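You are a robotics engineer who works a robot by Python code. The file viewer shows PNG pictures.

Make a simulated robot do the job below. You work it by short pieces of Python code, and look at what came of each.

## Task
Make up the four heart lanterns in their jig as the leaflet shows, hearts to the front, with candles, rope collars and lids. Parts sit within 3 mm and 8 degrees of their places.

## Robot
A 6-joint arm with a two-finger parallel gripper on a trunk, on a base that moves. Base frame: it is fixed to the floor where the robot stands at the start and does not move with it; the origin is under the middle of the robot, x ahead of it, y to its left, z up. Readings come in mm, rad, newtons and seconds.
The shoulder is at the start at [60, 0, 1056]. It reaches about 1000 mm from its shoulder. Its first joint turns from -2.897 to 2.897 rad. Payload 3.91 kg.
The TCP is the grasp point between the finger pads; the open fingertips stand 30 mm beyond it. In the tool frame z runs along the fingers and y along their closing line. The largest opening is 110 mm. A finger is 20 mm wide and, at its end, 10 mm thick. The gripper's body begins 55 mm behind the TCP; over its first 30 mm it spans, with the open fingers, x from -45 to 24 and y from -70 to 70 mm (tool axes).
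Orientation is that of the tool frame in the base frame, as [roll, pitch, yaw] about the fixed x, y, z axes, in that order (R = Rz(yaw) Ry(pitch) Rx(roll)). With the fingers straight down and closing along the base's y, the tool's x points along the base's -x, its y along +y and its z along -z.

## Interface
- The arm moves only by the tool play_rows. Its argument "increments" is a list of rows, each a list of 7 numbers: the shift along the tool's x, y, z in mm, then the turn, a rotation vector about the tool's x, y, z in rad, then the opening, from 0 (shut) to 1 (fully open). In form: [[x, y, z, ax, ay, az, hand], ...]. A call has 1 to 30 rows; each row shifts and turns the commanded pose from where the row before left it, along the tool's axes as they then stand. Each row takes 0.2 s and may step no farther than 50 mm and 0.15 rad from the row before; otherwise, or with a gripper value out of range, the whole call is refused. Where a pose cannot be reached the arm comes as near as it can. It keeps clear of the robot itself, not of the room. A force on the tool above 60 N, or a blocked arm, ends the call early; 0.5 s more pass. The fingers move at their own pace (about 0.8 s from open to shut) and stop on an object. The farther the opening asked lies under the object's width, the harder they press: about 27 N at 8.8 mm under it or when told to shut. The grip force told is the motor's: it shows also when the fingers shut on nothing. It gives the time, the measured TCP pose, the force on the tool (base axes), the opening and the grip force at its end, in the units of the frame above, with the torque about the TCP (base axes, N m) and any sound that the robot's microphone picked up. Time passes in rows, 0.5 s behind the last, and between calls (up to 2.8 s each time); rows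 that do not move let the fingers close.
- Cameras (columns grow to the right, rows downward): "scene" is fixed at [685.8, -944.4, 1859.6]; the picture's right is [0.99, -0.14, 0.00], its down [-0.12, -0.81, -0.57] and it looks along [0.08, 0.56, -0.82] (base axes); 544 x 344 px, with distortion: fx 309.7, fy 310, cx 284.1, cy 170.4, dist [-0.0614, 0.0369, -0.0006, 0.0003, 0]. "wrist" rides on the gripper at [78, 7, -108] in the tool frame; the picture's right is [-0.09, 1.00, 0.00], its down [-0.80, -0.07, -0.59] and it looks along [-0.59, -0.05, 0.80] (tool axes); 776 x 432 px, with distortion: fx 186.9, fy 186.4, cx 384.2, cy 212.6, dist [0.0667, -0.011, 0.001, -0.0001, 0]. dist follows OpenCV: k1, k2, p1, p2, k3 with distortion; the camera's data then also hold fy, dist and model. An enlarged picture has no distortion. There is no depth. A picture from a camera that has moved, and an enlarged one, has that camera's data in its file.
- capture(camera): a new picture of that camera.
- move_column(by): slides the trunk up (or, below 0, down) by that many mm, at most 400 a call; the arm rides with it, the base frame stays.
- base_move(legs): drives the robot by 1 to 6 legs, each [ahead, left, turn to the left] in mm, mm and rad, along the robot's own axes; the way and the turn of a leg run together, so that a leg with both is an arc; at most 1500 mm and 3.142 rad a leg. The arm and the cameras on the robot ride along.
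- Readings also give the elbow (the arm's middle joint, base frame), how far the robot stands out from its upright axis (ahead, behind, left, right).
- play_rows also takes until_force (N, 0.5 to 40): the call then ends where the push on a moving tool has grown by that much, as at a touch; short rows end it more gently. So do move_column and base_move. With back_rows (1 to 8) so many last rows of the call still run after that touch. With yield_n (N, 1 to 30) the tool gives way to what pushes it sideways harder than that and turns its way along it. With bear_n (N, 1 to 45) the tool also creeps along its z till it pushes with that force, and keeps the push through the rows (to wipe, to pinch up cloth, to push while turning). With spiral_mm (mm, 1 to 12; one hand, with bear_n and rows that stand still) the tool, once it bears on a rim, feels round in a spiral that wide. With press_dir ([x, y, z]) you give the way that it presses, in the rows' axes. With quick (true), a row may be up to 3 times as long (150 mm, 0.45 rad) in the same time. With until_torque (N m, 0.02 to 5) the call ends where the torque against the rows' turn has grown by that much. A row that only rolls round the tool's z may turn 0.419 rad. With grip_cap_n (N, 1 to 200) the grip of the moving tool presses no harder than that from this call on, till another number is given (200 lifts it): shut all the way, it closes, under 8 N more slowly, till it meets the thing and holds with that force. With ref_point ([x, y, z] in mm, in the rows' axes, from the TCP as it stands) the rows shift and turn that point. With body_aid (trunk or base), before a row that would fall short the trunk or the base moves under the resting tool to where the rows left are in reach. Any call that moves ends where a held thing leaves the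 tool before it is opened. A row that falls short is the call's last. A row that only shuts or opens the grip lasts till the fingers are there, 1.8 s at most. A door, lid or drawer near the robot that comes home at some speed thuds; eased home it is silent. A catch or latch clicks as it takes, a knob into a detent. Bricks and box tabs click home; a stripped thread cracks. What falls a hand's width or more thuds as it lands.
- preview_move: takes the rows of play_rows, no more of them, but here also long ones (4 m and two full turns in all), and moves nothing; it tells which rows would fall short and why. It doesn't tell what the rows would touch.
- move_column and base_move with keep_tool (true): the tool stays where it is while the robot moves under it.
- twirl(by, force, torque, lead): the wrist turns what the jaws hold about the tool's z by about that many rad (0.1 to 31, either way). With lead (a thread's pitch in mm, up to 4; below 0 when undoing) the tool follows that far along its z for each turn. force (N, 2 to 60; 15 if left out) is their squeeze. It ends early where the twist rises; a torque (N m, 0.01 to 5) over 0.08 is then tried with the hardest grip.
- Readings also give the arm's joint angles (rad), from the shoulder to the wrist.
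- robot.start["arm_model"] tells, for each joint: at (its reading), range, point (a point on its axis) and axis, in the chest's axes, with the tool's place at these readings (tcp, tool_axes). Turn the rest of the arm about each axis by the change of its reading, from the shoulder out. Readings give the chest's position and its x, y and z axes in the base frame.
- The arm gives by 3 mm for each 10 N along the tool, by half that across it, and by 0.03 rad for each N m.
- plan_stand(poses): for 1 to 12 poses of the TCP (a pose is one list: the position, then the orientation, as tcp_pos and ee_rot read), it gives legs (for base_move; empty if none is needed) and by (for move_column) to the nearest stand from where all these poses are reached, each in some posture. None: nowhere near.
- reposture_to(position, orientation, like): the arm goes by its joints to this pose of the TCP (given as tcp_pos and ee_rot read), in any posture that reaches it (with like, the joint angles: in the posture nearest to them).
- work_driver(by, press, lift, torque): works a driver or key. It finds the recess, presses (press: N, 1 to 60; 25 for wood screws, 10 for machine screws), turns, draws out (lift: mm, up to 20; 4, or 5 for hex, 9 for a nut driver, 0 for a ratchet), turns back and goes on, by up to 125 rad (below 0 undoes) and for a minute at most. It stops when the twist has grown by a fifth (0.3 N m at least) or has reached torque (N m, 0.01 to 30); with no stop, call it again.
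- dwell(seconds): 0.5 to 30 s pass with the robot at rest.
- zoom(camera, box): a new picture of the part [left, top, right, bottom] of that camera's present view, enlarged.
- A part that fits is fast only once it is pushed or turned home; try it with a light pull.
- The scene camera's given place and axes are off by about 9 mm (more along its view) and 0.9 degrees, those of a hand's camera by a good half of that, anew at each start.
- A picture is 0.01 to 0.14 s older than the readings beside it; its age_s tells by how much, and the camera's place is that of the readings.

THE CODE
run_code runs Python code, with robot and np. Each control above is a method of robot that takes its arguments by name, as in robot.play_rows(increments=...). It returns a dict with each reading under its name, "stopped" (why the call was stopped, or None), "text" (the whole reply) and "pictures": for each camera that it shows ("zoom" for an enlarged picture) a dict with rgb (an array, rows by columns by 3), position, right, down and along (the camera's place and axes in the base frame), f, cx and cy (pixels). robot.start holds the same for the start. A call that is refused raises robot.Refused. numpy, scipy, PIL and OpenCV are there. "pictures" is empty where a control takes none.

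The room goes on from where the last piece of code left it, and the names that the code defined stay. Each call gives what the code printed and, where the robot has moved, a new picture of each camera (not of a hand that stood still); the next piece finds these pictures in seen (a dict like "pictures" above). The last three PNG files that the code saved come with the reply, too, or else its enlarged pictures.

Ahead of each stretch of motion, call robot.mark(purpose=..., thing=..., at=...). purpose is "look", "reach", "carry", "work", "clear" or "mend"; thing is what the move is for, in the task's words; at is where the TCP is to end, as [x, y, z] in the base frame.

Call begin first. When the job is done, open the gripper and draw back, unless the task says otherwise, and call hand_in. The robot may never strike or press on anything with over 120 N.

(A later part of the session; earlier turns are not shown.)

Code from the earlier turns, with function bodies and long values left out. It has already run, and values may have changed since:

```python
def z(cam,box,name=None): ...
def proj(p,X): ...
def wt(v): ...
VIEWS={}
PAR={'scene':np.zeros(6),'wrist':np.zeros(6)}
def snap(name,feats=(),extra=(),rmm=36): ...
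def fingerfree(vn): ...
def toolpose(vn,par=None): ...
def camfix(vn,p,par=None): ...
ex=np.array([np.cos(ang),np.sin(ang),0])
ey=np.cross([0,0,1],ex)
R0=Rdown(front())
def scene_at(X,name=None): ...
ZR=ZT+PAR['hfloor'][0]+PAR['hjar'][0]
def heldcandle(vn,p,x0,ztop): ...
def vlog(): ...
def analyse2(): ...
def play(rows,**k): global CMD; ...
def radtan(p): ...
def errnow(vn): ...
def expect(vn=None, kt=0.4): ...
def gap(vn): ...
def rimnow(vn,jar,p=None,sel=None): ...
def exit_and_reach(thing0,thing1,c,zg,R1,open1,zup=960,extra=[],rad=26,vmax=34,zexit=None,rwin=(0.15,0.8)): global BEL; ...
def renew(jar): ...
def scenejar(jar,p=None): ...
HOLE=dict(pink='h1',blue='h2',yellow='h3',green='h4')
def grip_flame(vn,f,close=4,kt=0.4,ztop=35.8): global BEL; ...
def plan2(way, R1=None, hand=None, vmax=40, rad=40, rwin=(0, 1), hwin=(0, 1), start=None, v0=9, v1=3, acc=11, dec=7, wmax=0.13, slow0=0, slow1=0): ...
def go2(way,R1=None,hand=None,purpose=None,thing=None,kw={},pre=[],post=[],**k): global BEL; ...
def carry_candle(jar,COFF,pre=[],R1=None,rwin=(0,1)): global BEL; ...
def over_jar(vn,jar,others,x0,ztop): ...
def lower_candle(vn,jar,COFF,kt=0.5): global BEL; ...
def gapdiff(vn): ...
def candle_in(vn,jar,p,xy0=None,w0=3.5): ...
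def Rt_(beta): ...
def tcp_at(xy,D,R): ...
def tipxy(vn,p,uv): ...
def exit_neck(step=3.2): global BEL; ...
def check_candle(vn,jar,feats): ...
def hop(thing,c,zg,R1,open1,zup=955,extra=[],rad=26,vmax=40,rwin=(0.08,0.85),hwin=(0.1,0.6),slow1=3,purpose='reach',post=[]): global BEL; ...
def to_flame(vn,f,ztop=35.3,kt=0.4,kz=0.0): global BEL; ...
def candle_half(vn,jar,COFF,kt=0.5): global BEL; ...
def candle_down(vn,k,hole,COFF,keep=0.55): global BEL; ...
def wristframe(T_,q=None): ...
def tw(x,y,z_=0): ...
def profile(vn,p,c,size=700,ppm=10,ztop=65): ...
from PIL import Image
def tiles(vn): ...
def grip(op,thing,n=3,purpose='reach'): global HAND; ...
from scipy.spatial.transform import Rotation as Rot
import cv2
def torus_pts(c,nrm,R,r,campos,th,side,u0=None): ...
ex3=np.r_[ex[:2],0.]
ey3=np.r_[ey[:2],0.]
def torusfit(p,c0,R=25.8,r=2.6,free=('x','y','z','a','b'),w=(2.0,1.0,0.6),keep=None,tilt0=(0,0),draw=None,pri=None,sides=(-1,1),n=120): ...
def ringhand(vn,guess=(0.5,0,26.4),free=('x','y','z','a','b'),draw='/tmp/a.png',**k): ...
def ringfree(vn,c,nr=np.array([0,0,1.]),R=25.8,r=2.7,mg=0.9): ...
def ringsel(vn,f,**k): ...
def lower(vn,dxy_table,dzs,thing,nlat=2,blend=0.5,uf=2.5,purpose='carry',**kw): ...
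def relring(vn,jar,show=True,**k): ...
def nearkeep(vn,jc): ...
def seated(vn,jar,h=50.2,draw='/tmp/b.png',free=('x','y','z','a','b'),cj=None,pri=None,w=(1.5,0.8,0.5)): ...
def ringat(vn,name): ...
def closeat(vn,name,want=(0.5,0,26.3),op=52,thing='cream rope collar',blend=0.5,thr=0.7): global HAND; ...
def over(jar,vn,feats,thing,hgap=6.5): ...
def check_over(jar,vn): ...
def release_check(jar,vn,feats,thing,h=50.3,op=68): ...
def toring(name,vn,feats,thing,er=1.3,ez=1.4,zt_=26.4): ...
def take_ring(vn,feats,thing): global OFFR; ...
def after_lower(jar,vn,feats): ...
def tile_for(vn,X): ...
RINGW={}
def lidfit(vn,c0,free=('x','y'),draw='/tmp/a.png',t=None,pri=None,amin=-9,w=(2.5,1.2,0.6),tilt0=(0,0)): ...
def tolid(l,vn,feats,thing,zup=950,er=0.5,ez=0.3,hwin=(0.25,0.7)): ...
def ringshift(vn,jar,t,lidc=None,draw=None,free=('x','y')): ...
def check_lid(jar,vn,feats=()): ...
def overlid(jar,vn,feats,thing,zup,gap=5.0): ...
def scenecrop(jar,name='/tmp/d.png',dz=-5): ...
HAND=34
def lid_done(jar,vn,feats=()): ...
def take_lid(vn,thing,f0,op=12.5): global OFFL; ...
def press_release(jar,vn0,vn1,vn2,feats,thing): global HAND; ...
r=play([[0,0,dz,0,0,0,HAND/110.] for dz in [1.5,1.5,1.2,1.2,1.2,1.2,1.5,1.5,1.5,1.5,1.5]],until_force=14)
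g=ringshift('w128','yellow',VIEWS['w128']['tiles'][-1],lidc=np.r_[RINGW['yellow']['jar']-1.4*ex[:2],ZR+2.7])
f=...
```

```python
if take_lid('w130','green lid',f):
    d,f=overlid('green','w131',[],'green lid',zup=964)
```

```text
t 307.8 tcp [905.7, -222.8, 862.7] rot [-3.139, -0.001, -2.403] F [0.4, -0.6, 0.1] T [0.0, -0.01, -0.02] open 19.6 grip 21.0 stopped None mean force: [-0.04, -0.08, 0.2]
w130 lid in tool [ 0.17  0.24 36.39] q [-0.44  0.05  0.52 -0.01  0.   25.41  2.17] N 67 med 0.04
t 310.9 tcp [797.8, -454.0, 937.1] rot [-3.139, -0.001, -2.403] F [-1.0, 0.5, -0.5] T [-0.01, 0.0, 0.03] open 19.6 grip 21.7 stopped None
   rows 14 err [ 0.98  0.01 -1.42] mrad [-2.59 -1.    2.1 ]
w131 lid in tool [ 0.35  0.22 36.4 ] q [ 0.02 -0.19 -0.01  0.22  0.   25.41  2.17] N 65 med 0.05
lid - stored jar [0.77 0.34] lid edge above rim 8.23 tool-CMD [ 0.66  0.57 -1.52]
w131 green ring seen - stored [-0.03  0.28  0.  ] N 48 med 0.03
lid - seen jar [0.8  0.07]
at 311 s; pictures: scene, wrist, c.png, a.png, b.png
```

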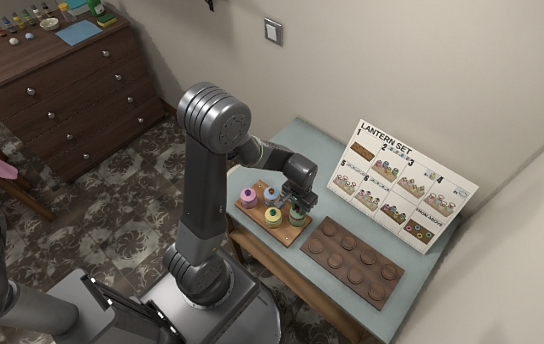

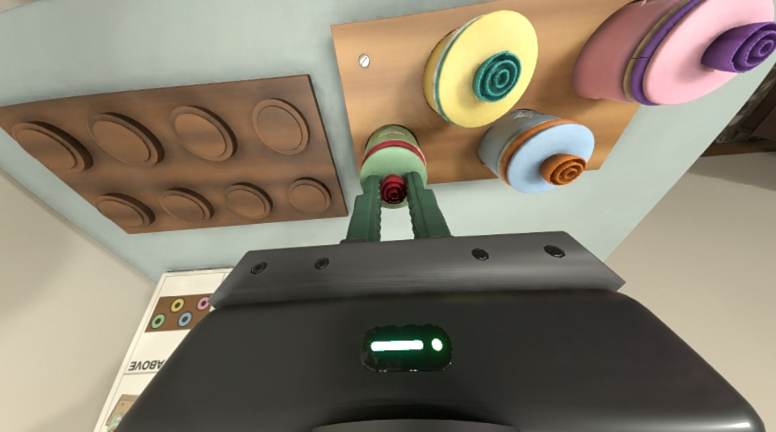

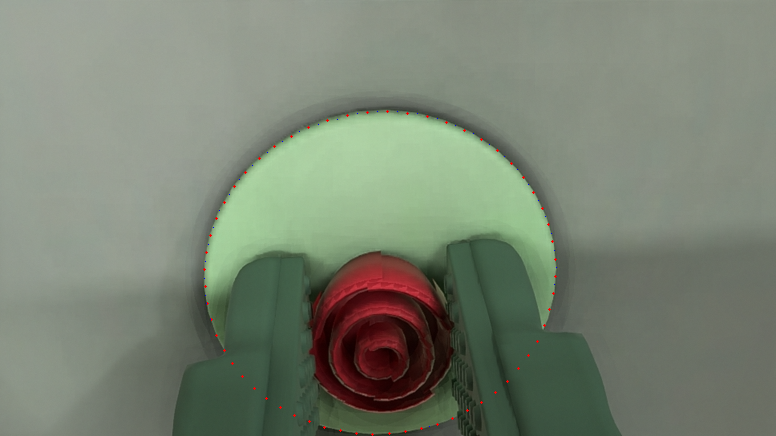

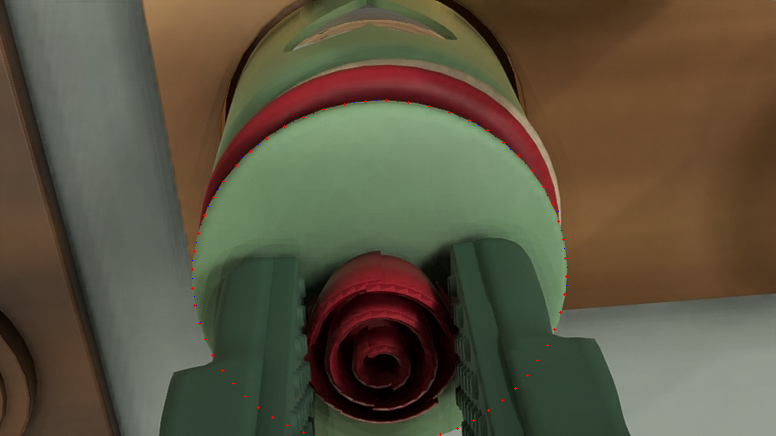

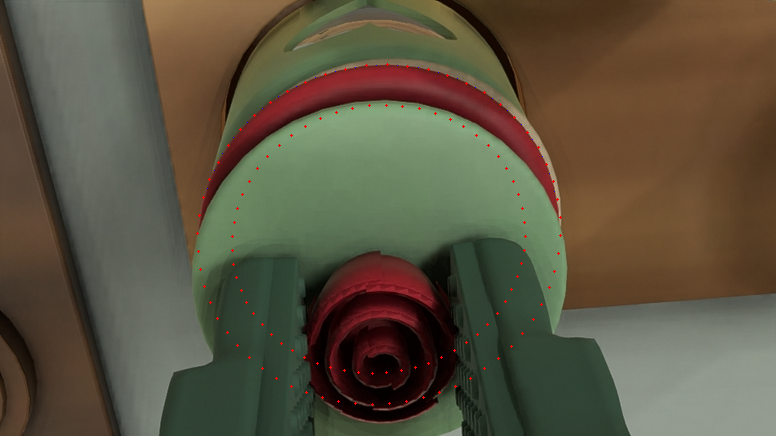

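```python
r=lower('w131',(-0.8,-0.07),[1.2,1.2,1.2,1.2,1.2,1.2,1.5,1.5,1.5,1.5,1.5,1.5],'green lid',nlat=1,uf=14,blend=0.7,purpose='work')
print([l for l in r['text'].split('\n') if 'sound' in l or 'click' in l])
d,f=check_lid('green','w132')
scenecrop('green')
```

```text
lateral cmd (table) [-0.5   0.29]
t 313.4 tcp [795.7, -453.1, 932.0] rot [-3.141, 0.001, -2.405] F [-0.9, 1.8, 2.3] T [0.06, 0.05, 0.0] open 19.6 grip 21.3 stopped stopped in row 10: the force on the tool changed by as much as was asked; the commanded pose now lies on the row's line, as far along as the tool got
[]
w132 lid in tool [ 0.45  0.09 36.12] q [ 0.15 -0.28  0.27  0.06  0.   25.41  2.17] N 65 med 0.03
lid - stored jar [-1.27 -0.71] lid edge above rim 3.53 tool-CMD [-0.95 -0.76  0.01]
w132 green ring seen - stored [-1.36 -0.17  0.  ] N 44 med 0.04
lid - seen jar [ 0.08 -0.55]
at 313 s; pictures: scene, wrist, a.png, b.png, d.png
```

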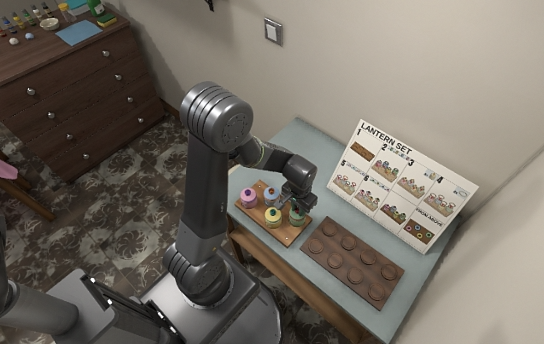

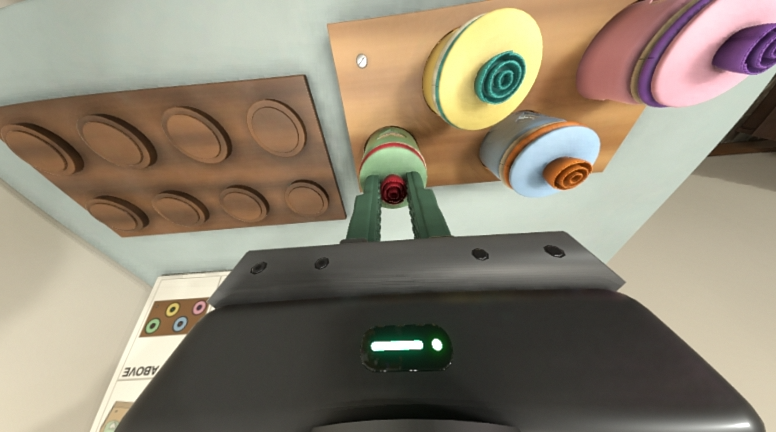

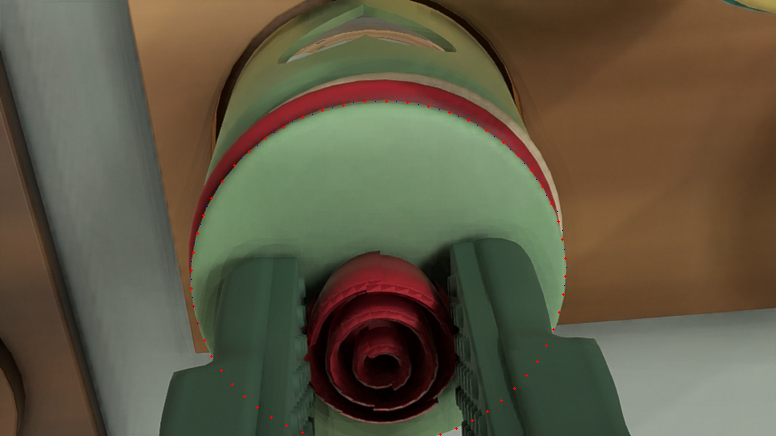

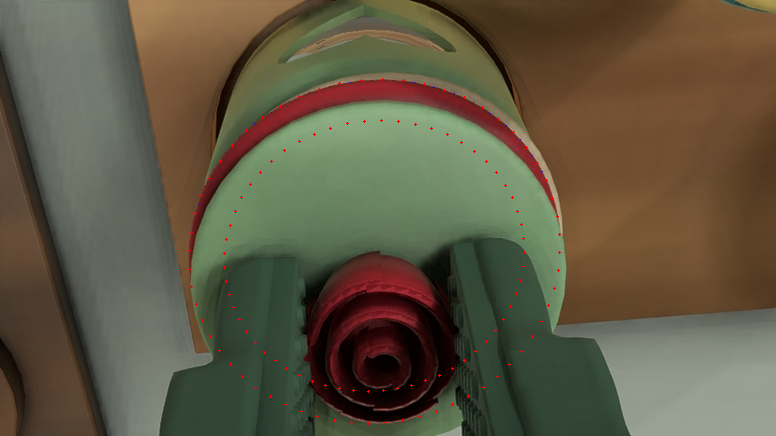

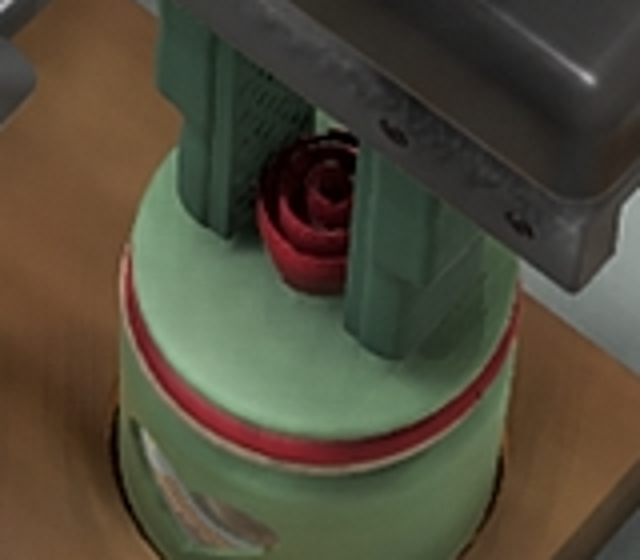

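```python
grip(40,'green lid',n=1,purpose='clear')
snap('w133',[],extra=[[415,0,555,140],[470,105,610,205],[570,0,776,130],[320,135,470,219]])
T=VIEWS['w133']['tiles']; print(len(T))
def lidany(vn,t,jar,draw=None,dx=0):
    p=camfix(vn,t); ff=fingerfree(vn); c0=np.r_[RINGW[jar]['jar'],ZR+2.6]+dx*ex3
    def k(X,s,th):
        uv=proj(p,X); return np.array([ff(0,uv[i],X[i]) for i in range(len(X))])
    f=torusfit(p,c0,R=25.41,r=2.17,free=('x','y','z','a','b'),pri={'z':3,'a':3,'b':3},keep=k,sides=(1,),draw=draw,w=(1.0,0.7,0.5))
    print(vn,jar,'lid off pocket',np.round(wt(f['c'])[:2]-wt(np.r_[PAR[HOLE[jar]],0])[:2],2),'edge above rim %.2f'%(f['c'][2]-ZR),'tilt',np.round(f['q'][3:5],1),'N',f['N'],'med %.2f'%f['med']); return f
lidany('w133',T[-4],'yellow','/tmp/a.png',dx=-1.5); lidany('w133',T[-3],'blue','/tmp/b.png'); lidany('w133',T[-1],'green','/tmp/c.png',dx=-1.2)
```

```text
t 314.1 tcp [796.4, -455.1, 931.9] rot [-3.141, 0.001, -2.405] F [0.1, 0.6, -1.0] T [-0.01, 0.01, -0.03] open 39.5 grip 0.1 stopped None mean force: [-0.21, 0.68, 0.83]
4
w133 yellow lid off pocket [ 0.45 -0.55] edge above rim 2.84 tilt [-0.1  0.1] N 120 med 0.02
w133 blue lid off pocket [ 0.73 -0.62] edge above rim 2.74 tilt [-0.1  0.9] N 120 med 0.09
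w133 green lid off pocket [-0.23  0.11] edge above rim 2.85 tilt [-0.1  0.1] N 78 med 0.03
at 314 s; pictures: scene, wrist, a.png, b.png, c.png
```

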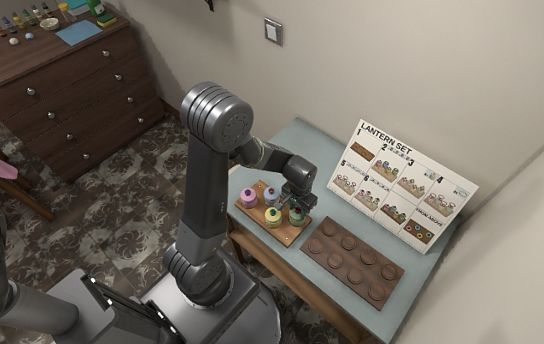

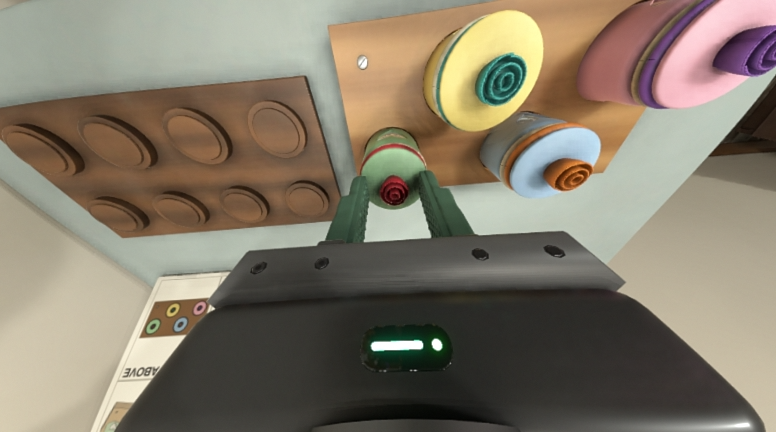

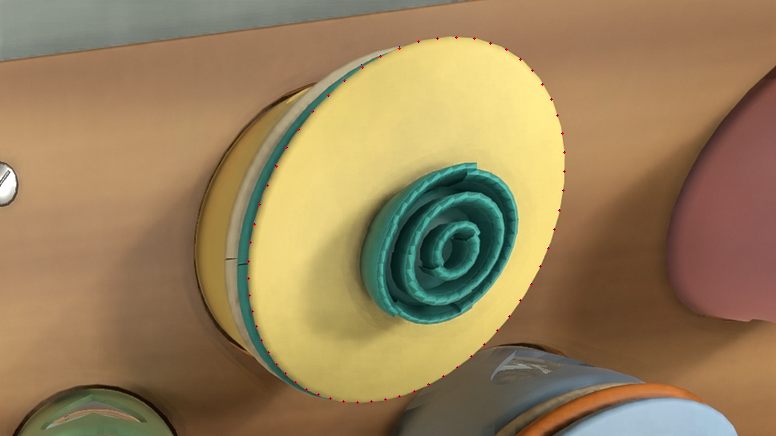

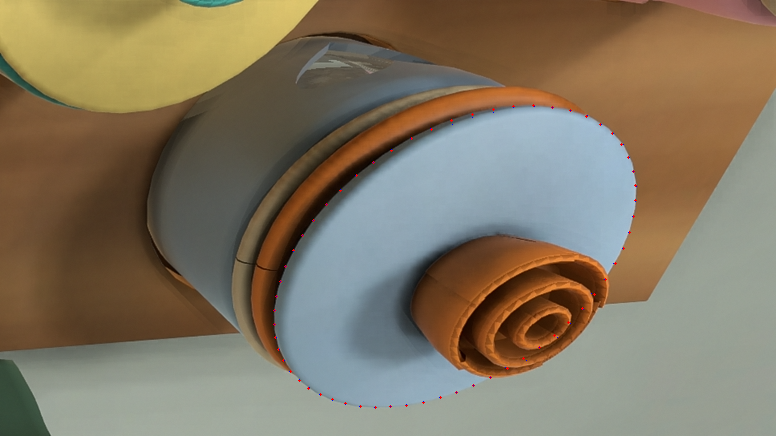

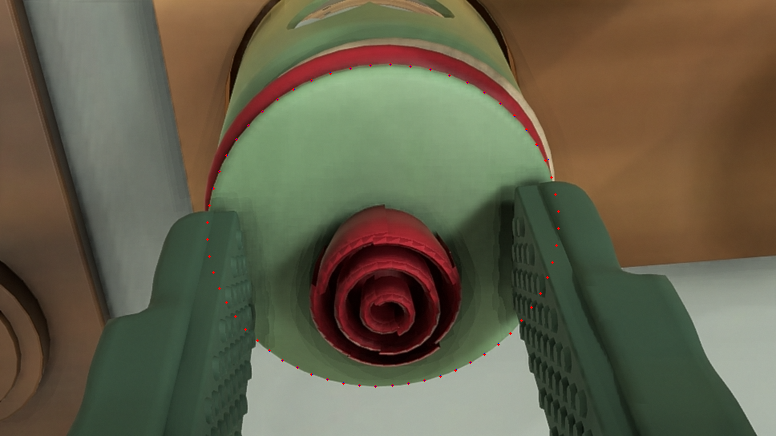

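```python
BEL=expect()
way=[np.r_[BEL[0][:2],1000.],tw(290,50,1040.)]
print(way)
go2(way,R0,110,'clear','lanterns',rad=30,hwin=(0.25,0.9))
snap('w134',[],extra=[[250,110,540,270]])
Image.fromarray(VIEWS['w134']['tiles'][-1]['rgb']).rotate(180).save('/tmp/a.png')
ps=scene_at(np.r_[0.5*(PAR['blueJ']+PAR['yellowJ']),ZR-10]); Image.fromarray(ps['rgb']).resize((1088,692),Image.BICUBIC).save('/tmp/d.png')
```

```text
[array([ 796.69, -453.45, 1000.  ]), array([ 703.23, -474.77, 1040.  ])]
t 316.2 tcp [703.7, -475.0, 1038.5] rot [-3.138, 0.004, -2.402] F [0.2, -0.1, 0.9] T [-0.01, 0.01, -0.02] open 108.5 grip 0.0 stopped None
   rows 8 err [ 0.47 -0.23 -1.5 ] mrad [ 0.03 -5.38  3.1 ]
at 316 s; pictures: scene, wrist, a.png, d.png
```

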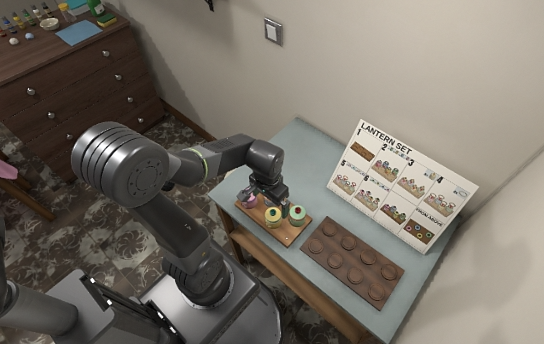

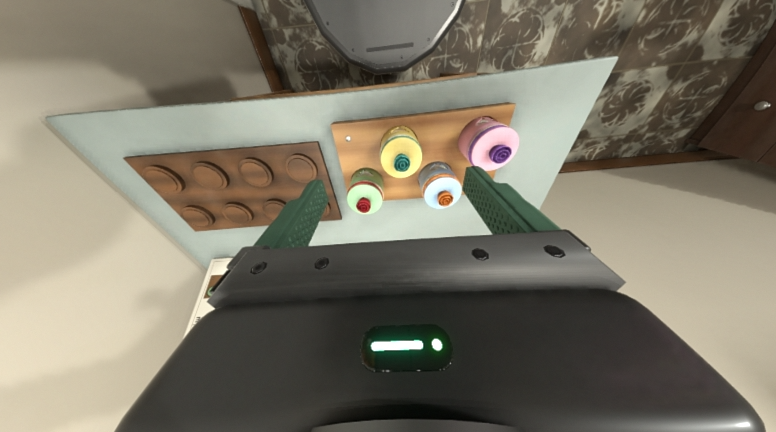

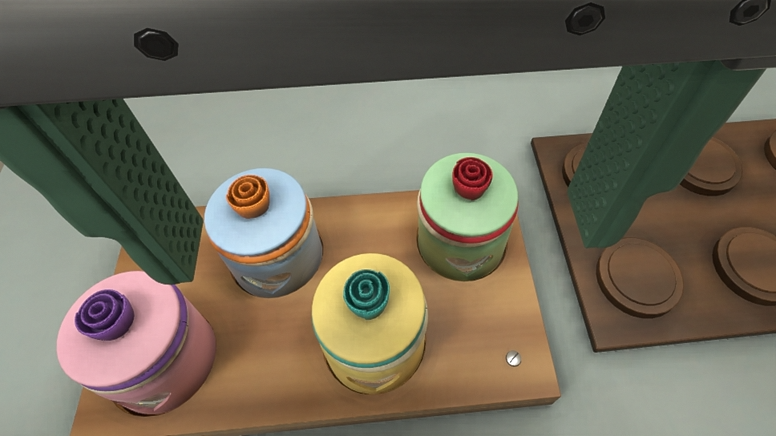

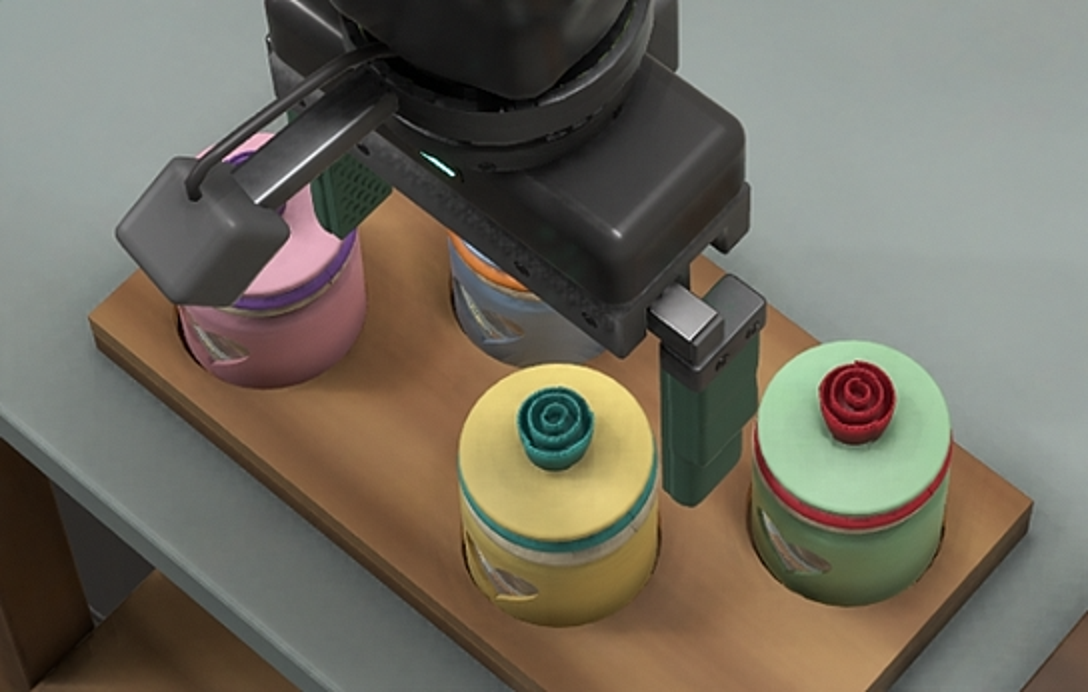

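```python
ims=[]
for j in ('pink','blue','yellow','green'):
    X=np.r_[PAR[HOLE[j]],ZR-15]; u,v=proj(camfix('w134',VIEWS['w134']['full']),X)[0]
    t=z('wrist',[int(u-45),int(v-42),int(u+45),int(v+42)]); VIEWS['w134']['tiles'].append(t)
    RINGW[j]['jar0']=RINGW[j]['jar'].copy(); RINGW[j]['jar']=PAR[HOLE[j]].copy()
    p=camfix('w134',t); c0=np.r_[PAR[HOLE[j]],ZR+2.7]
    f=torusfit(p,c0,R=25.41,r=2.17,free=('x','y','z'),pri={'z':0.3},sides=(1,),w=(2.0,1.0,0.6)); cj=f['c'][:2]
    print(j,'lid off pocket',np.round(f['q'][:3],2),'med %.2f'%f['med'])
    im=t['rgb'].copy()
    for a,col in ((0,(255,0,0)),(8,(0,160,0)),(-8,(0,160,0))):
        d=Rot.from_euler('z',a,degrees=True).apply(-ey3)
        for hh in np.arange(8,42,3.):
            u,v=proj(p,np.r_[cj+28.55*d[:2],ZR-60+hh])[0]; cv2.circle(im,(int(round(u)),int(round(v))),1,col,-1)
    u,v=proj(p,np.r_[cj-20*ey[:2],ZR-25])[0]
    ims.append(Image.fromarray(im).crop((int(u)-170,int(v)-120,int(u)+170,int(v)+140)).rotate(180).resize((544,416),Image.BICUBIC))
M=Image.new('RGB',(1088,832))
for i,m in enumerate(ims): M.paste(m,((i%2)*544,(i//2)*416))
M.save('/tmp/a.png')
```

```text
pink lid off pocket [ 0.3   0.62 -0.47] med 0.07
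blue lid off pocket [-0.97  0.76 -1.42] med 0.08
yellow lid off pocket [-0.29 -0.12 -0.01] med 0.03
green lid off pocket [-0.96  0.96 -0.54] med 0.05
at 316 s; pictures: a.png
```

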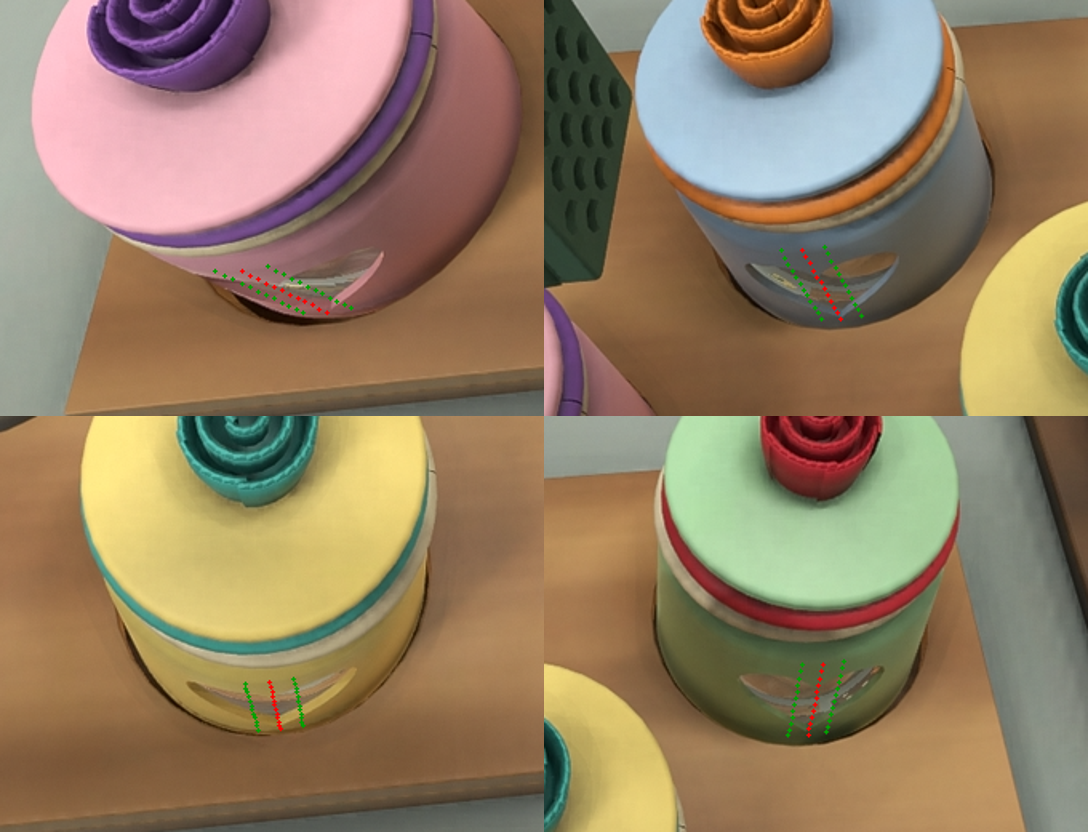

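Request:
hand_in()

```text
Handed in.
```

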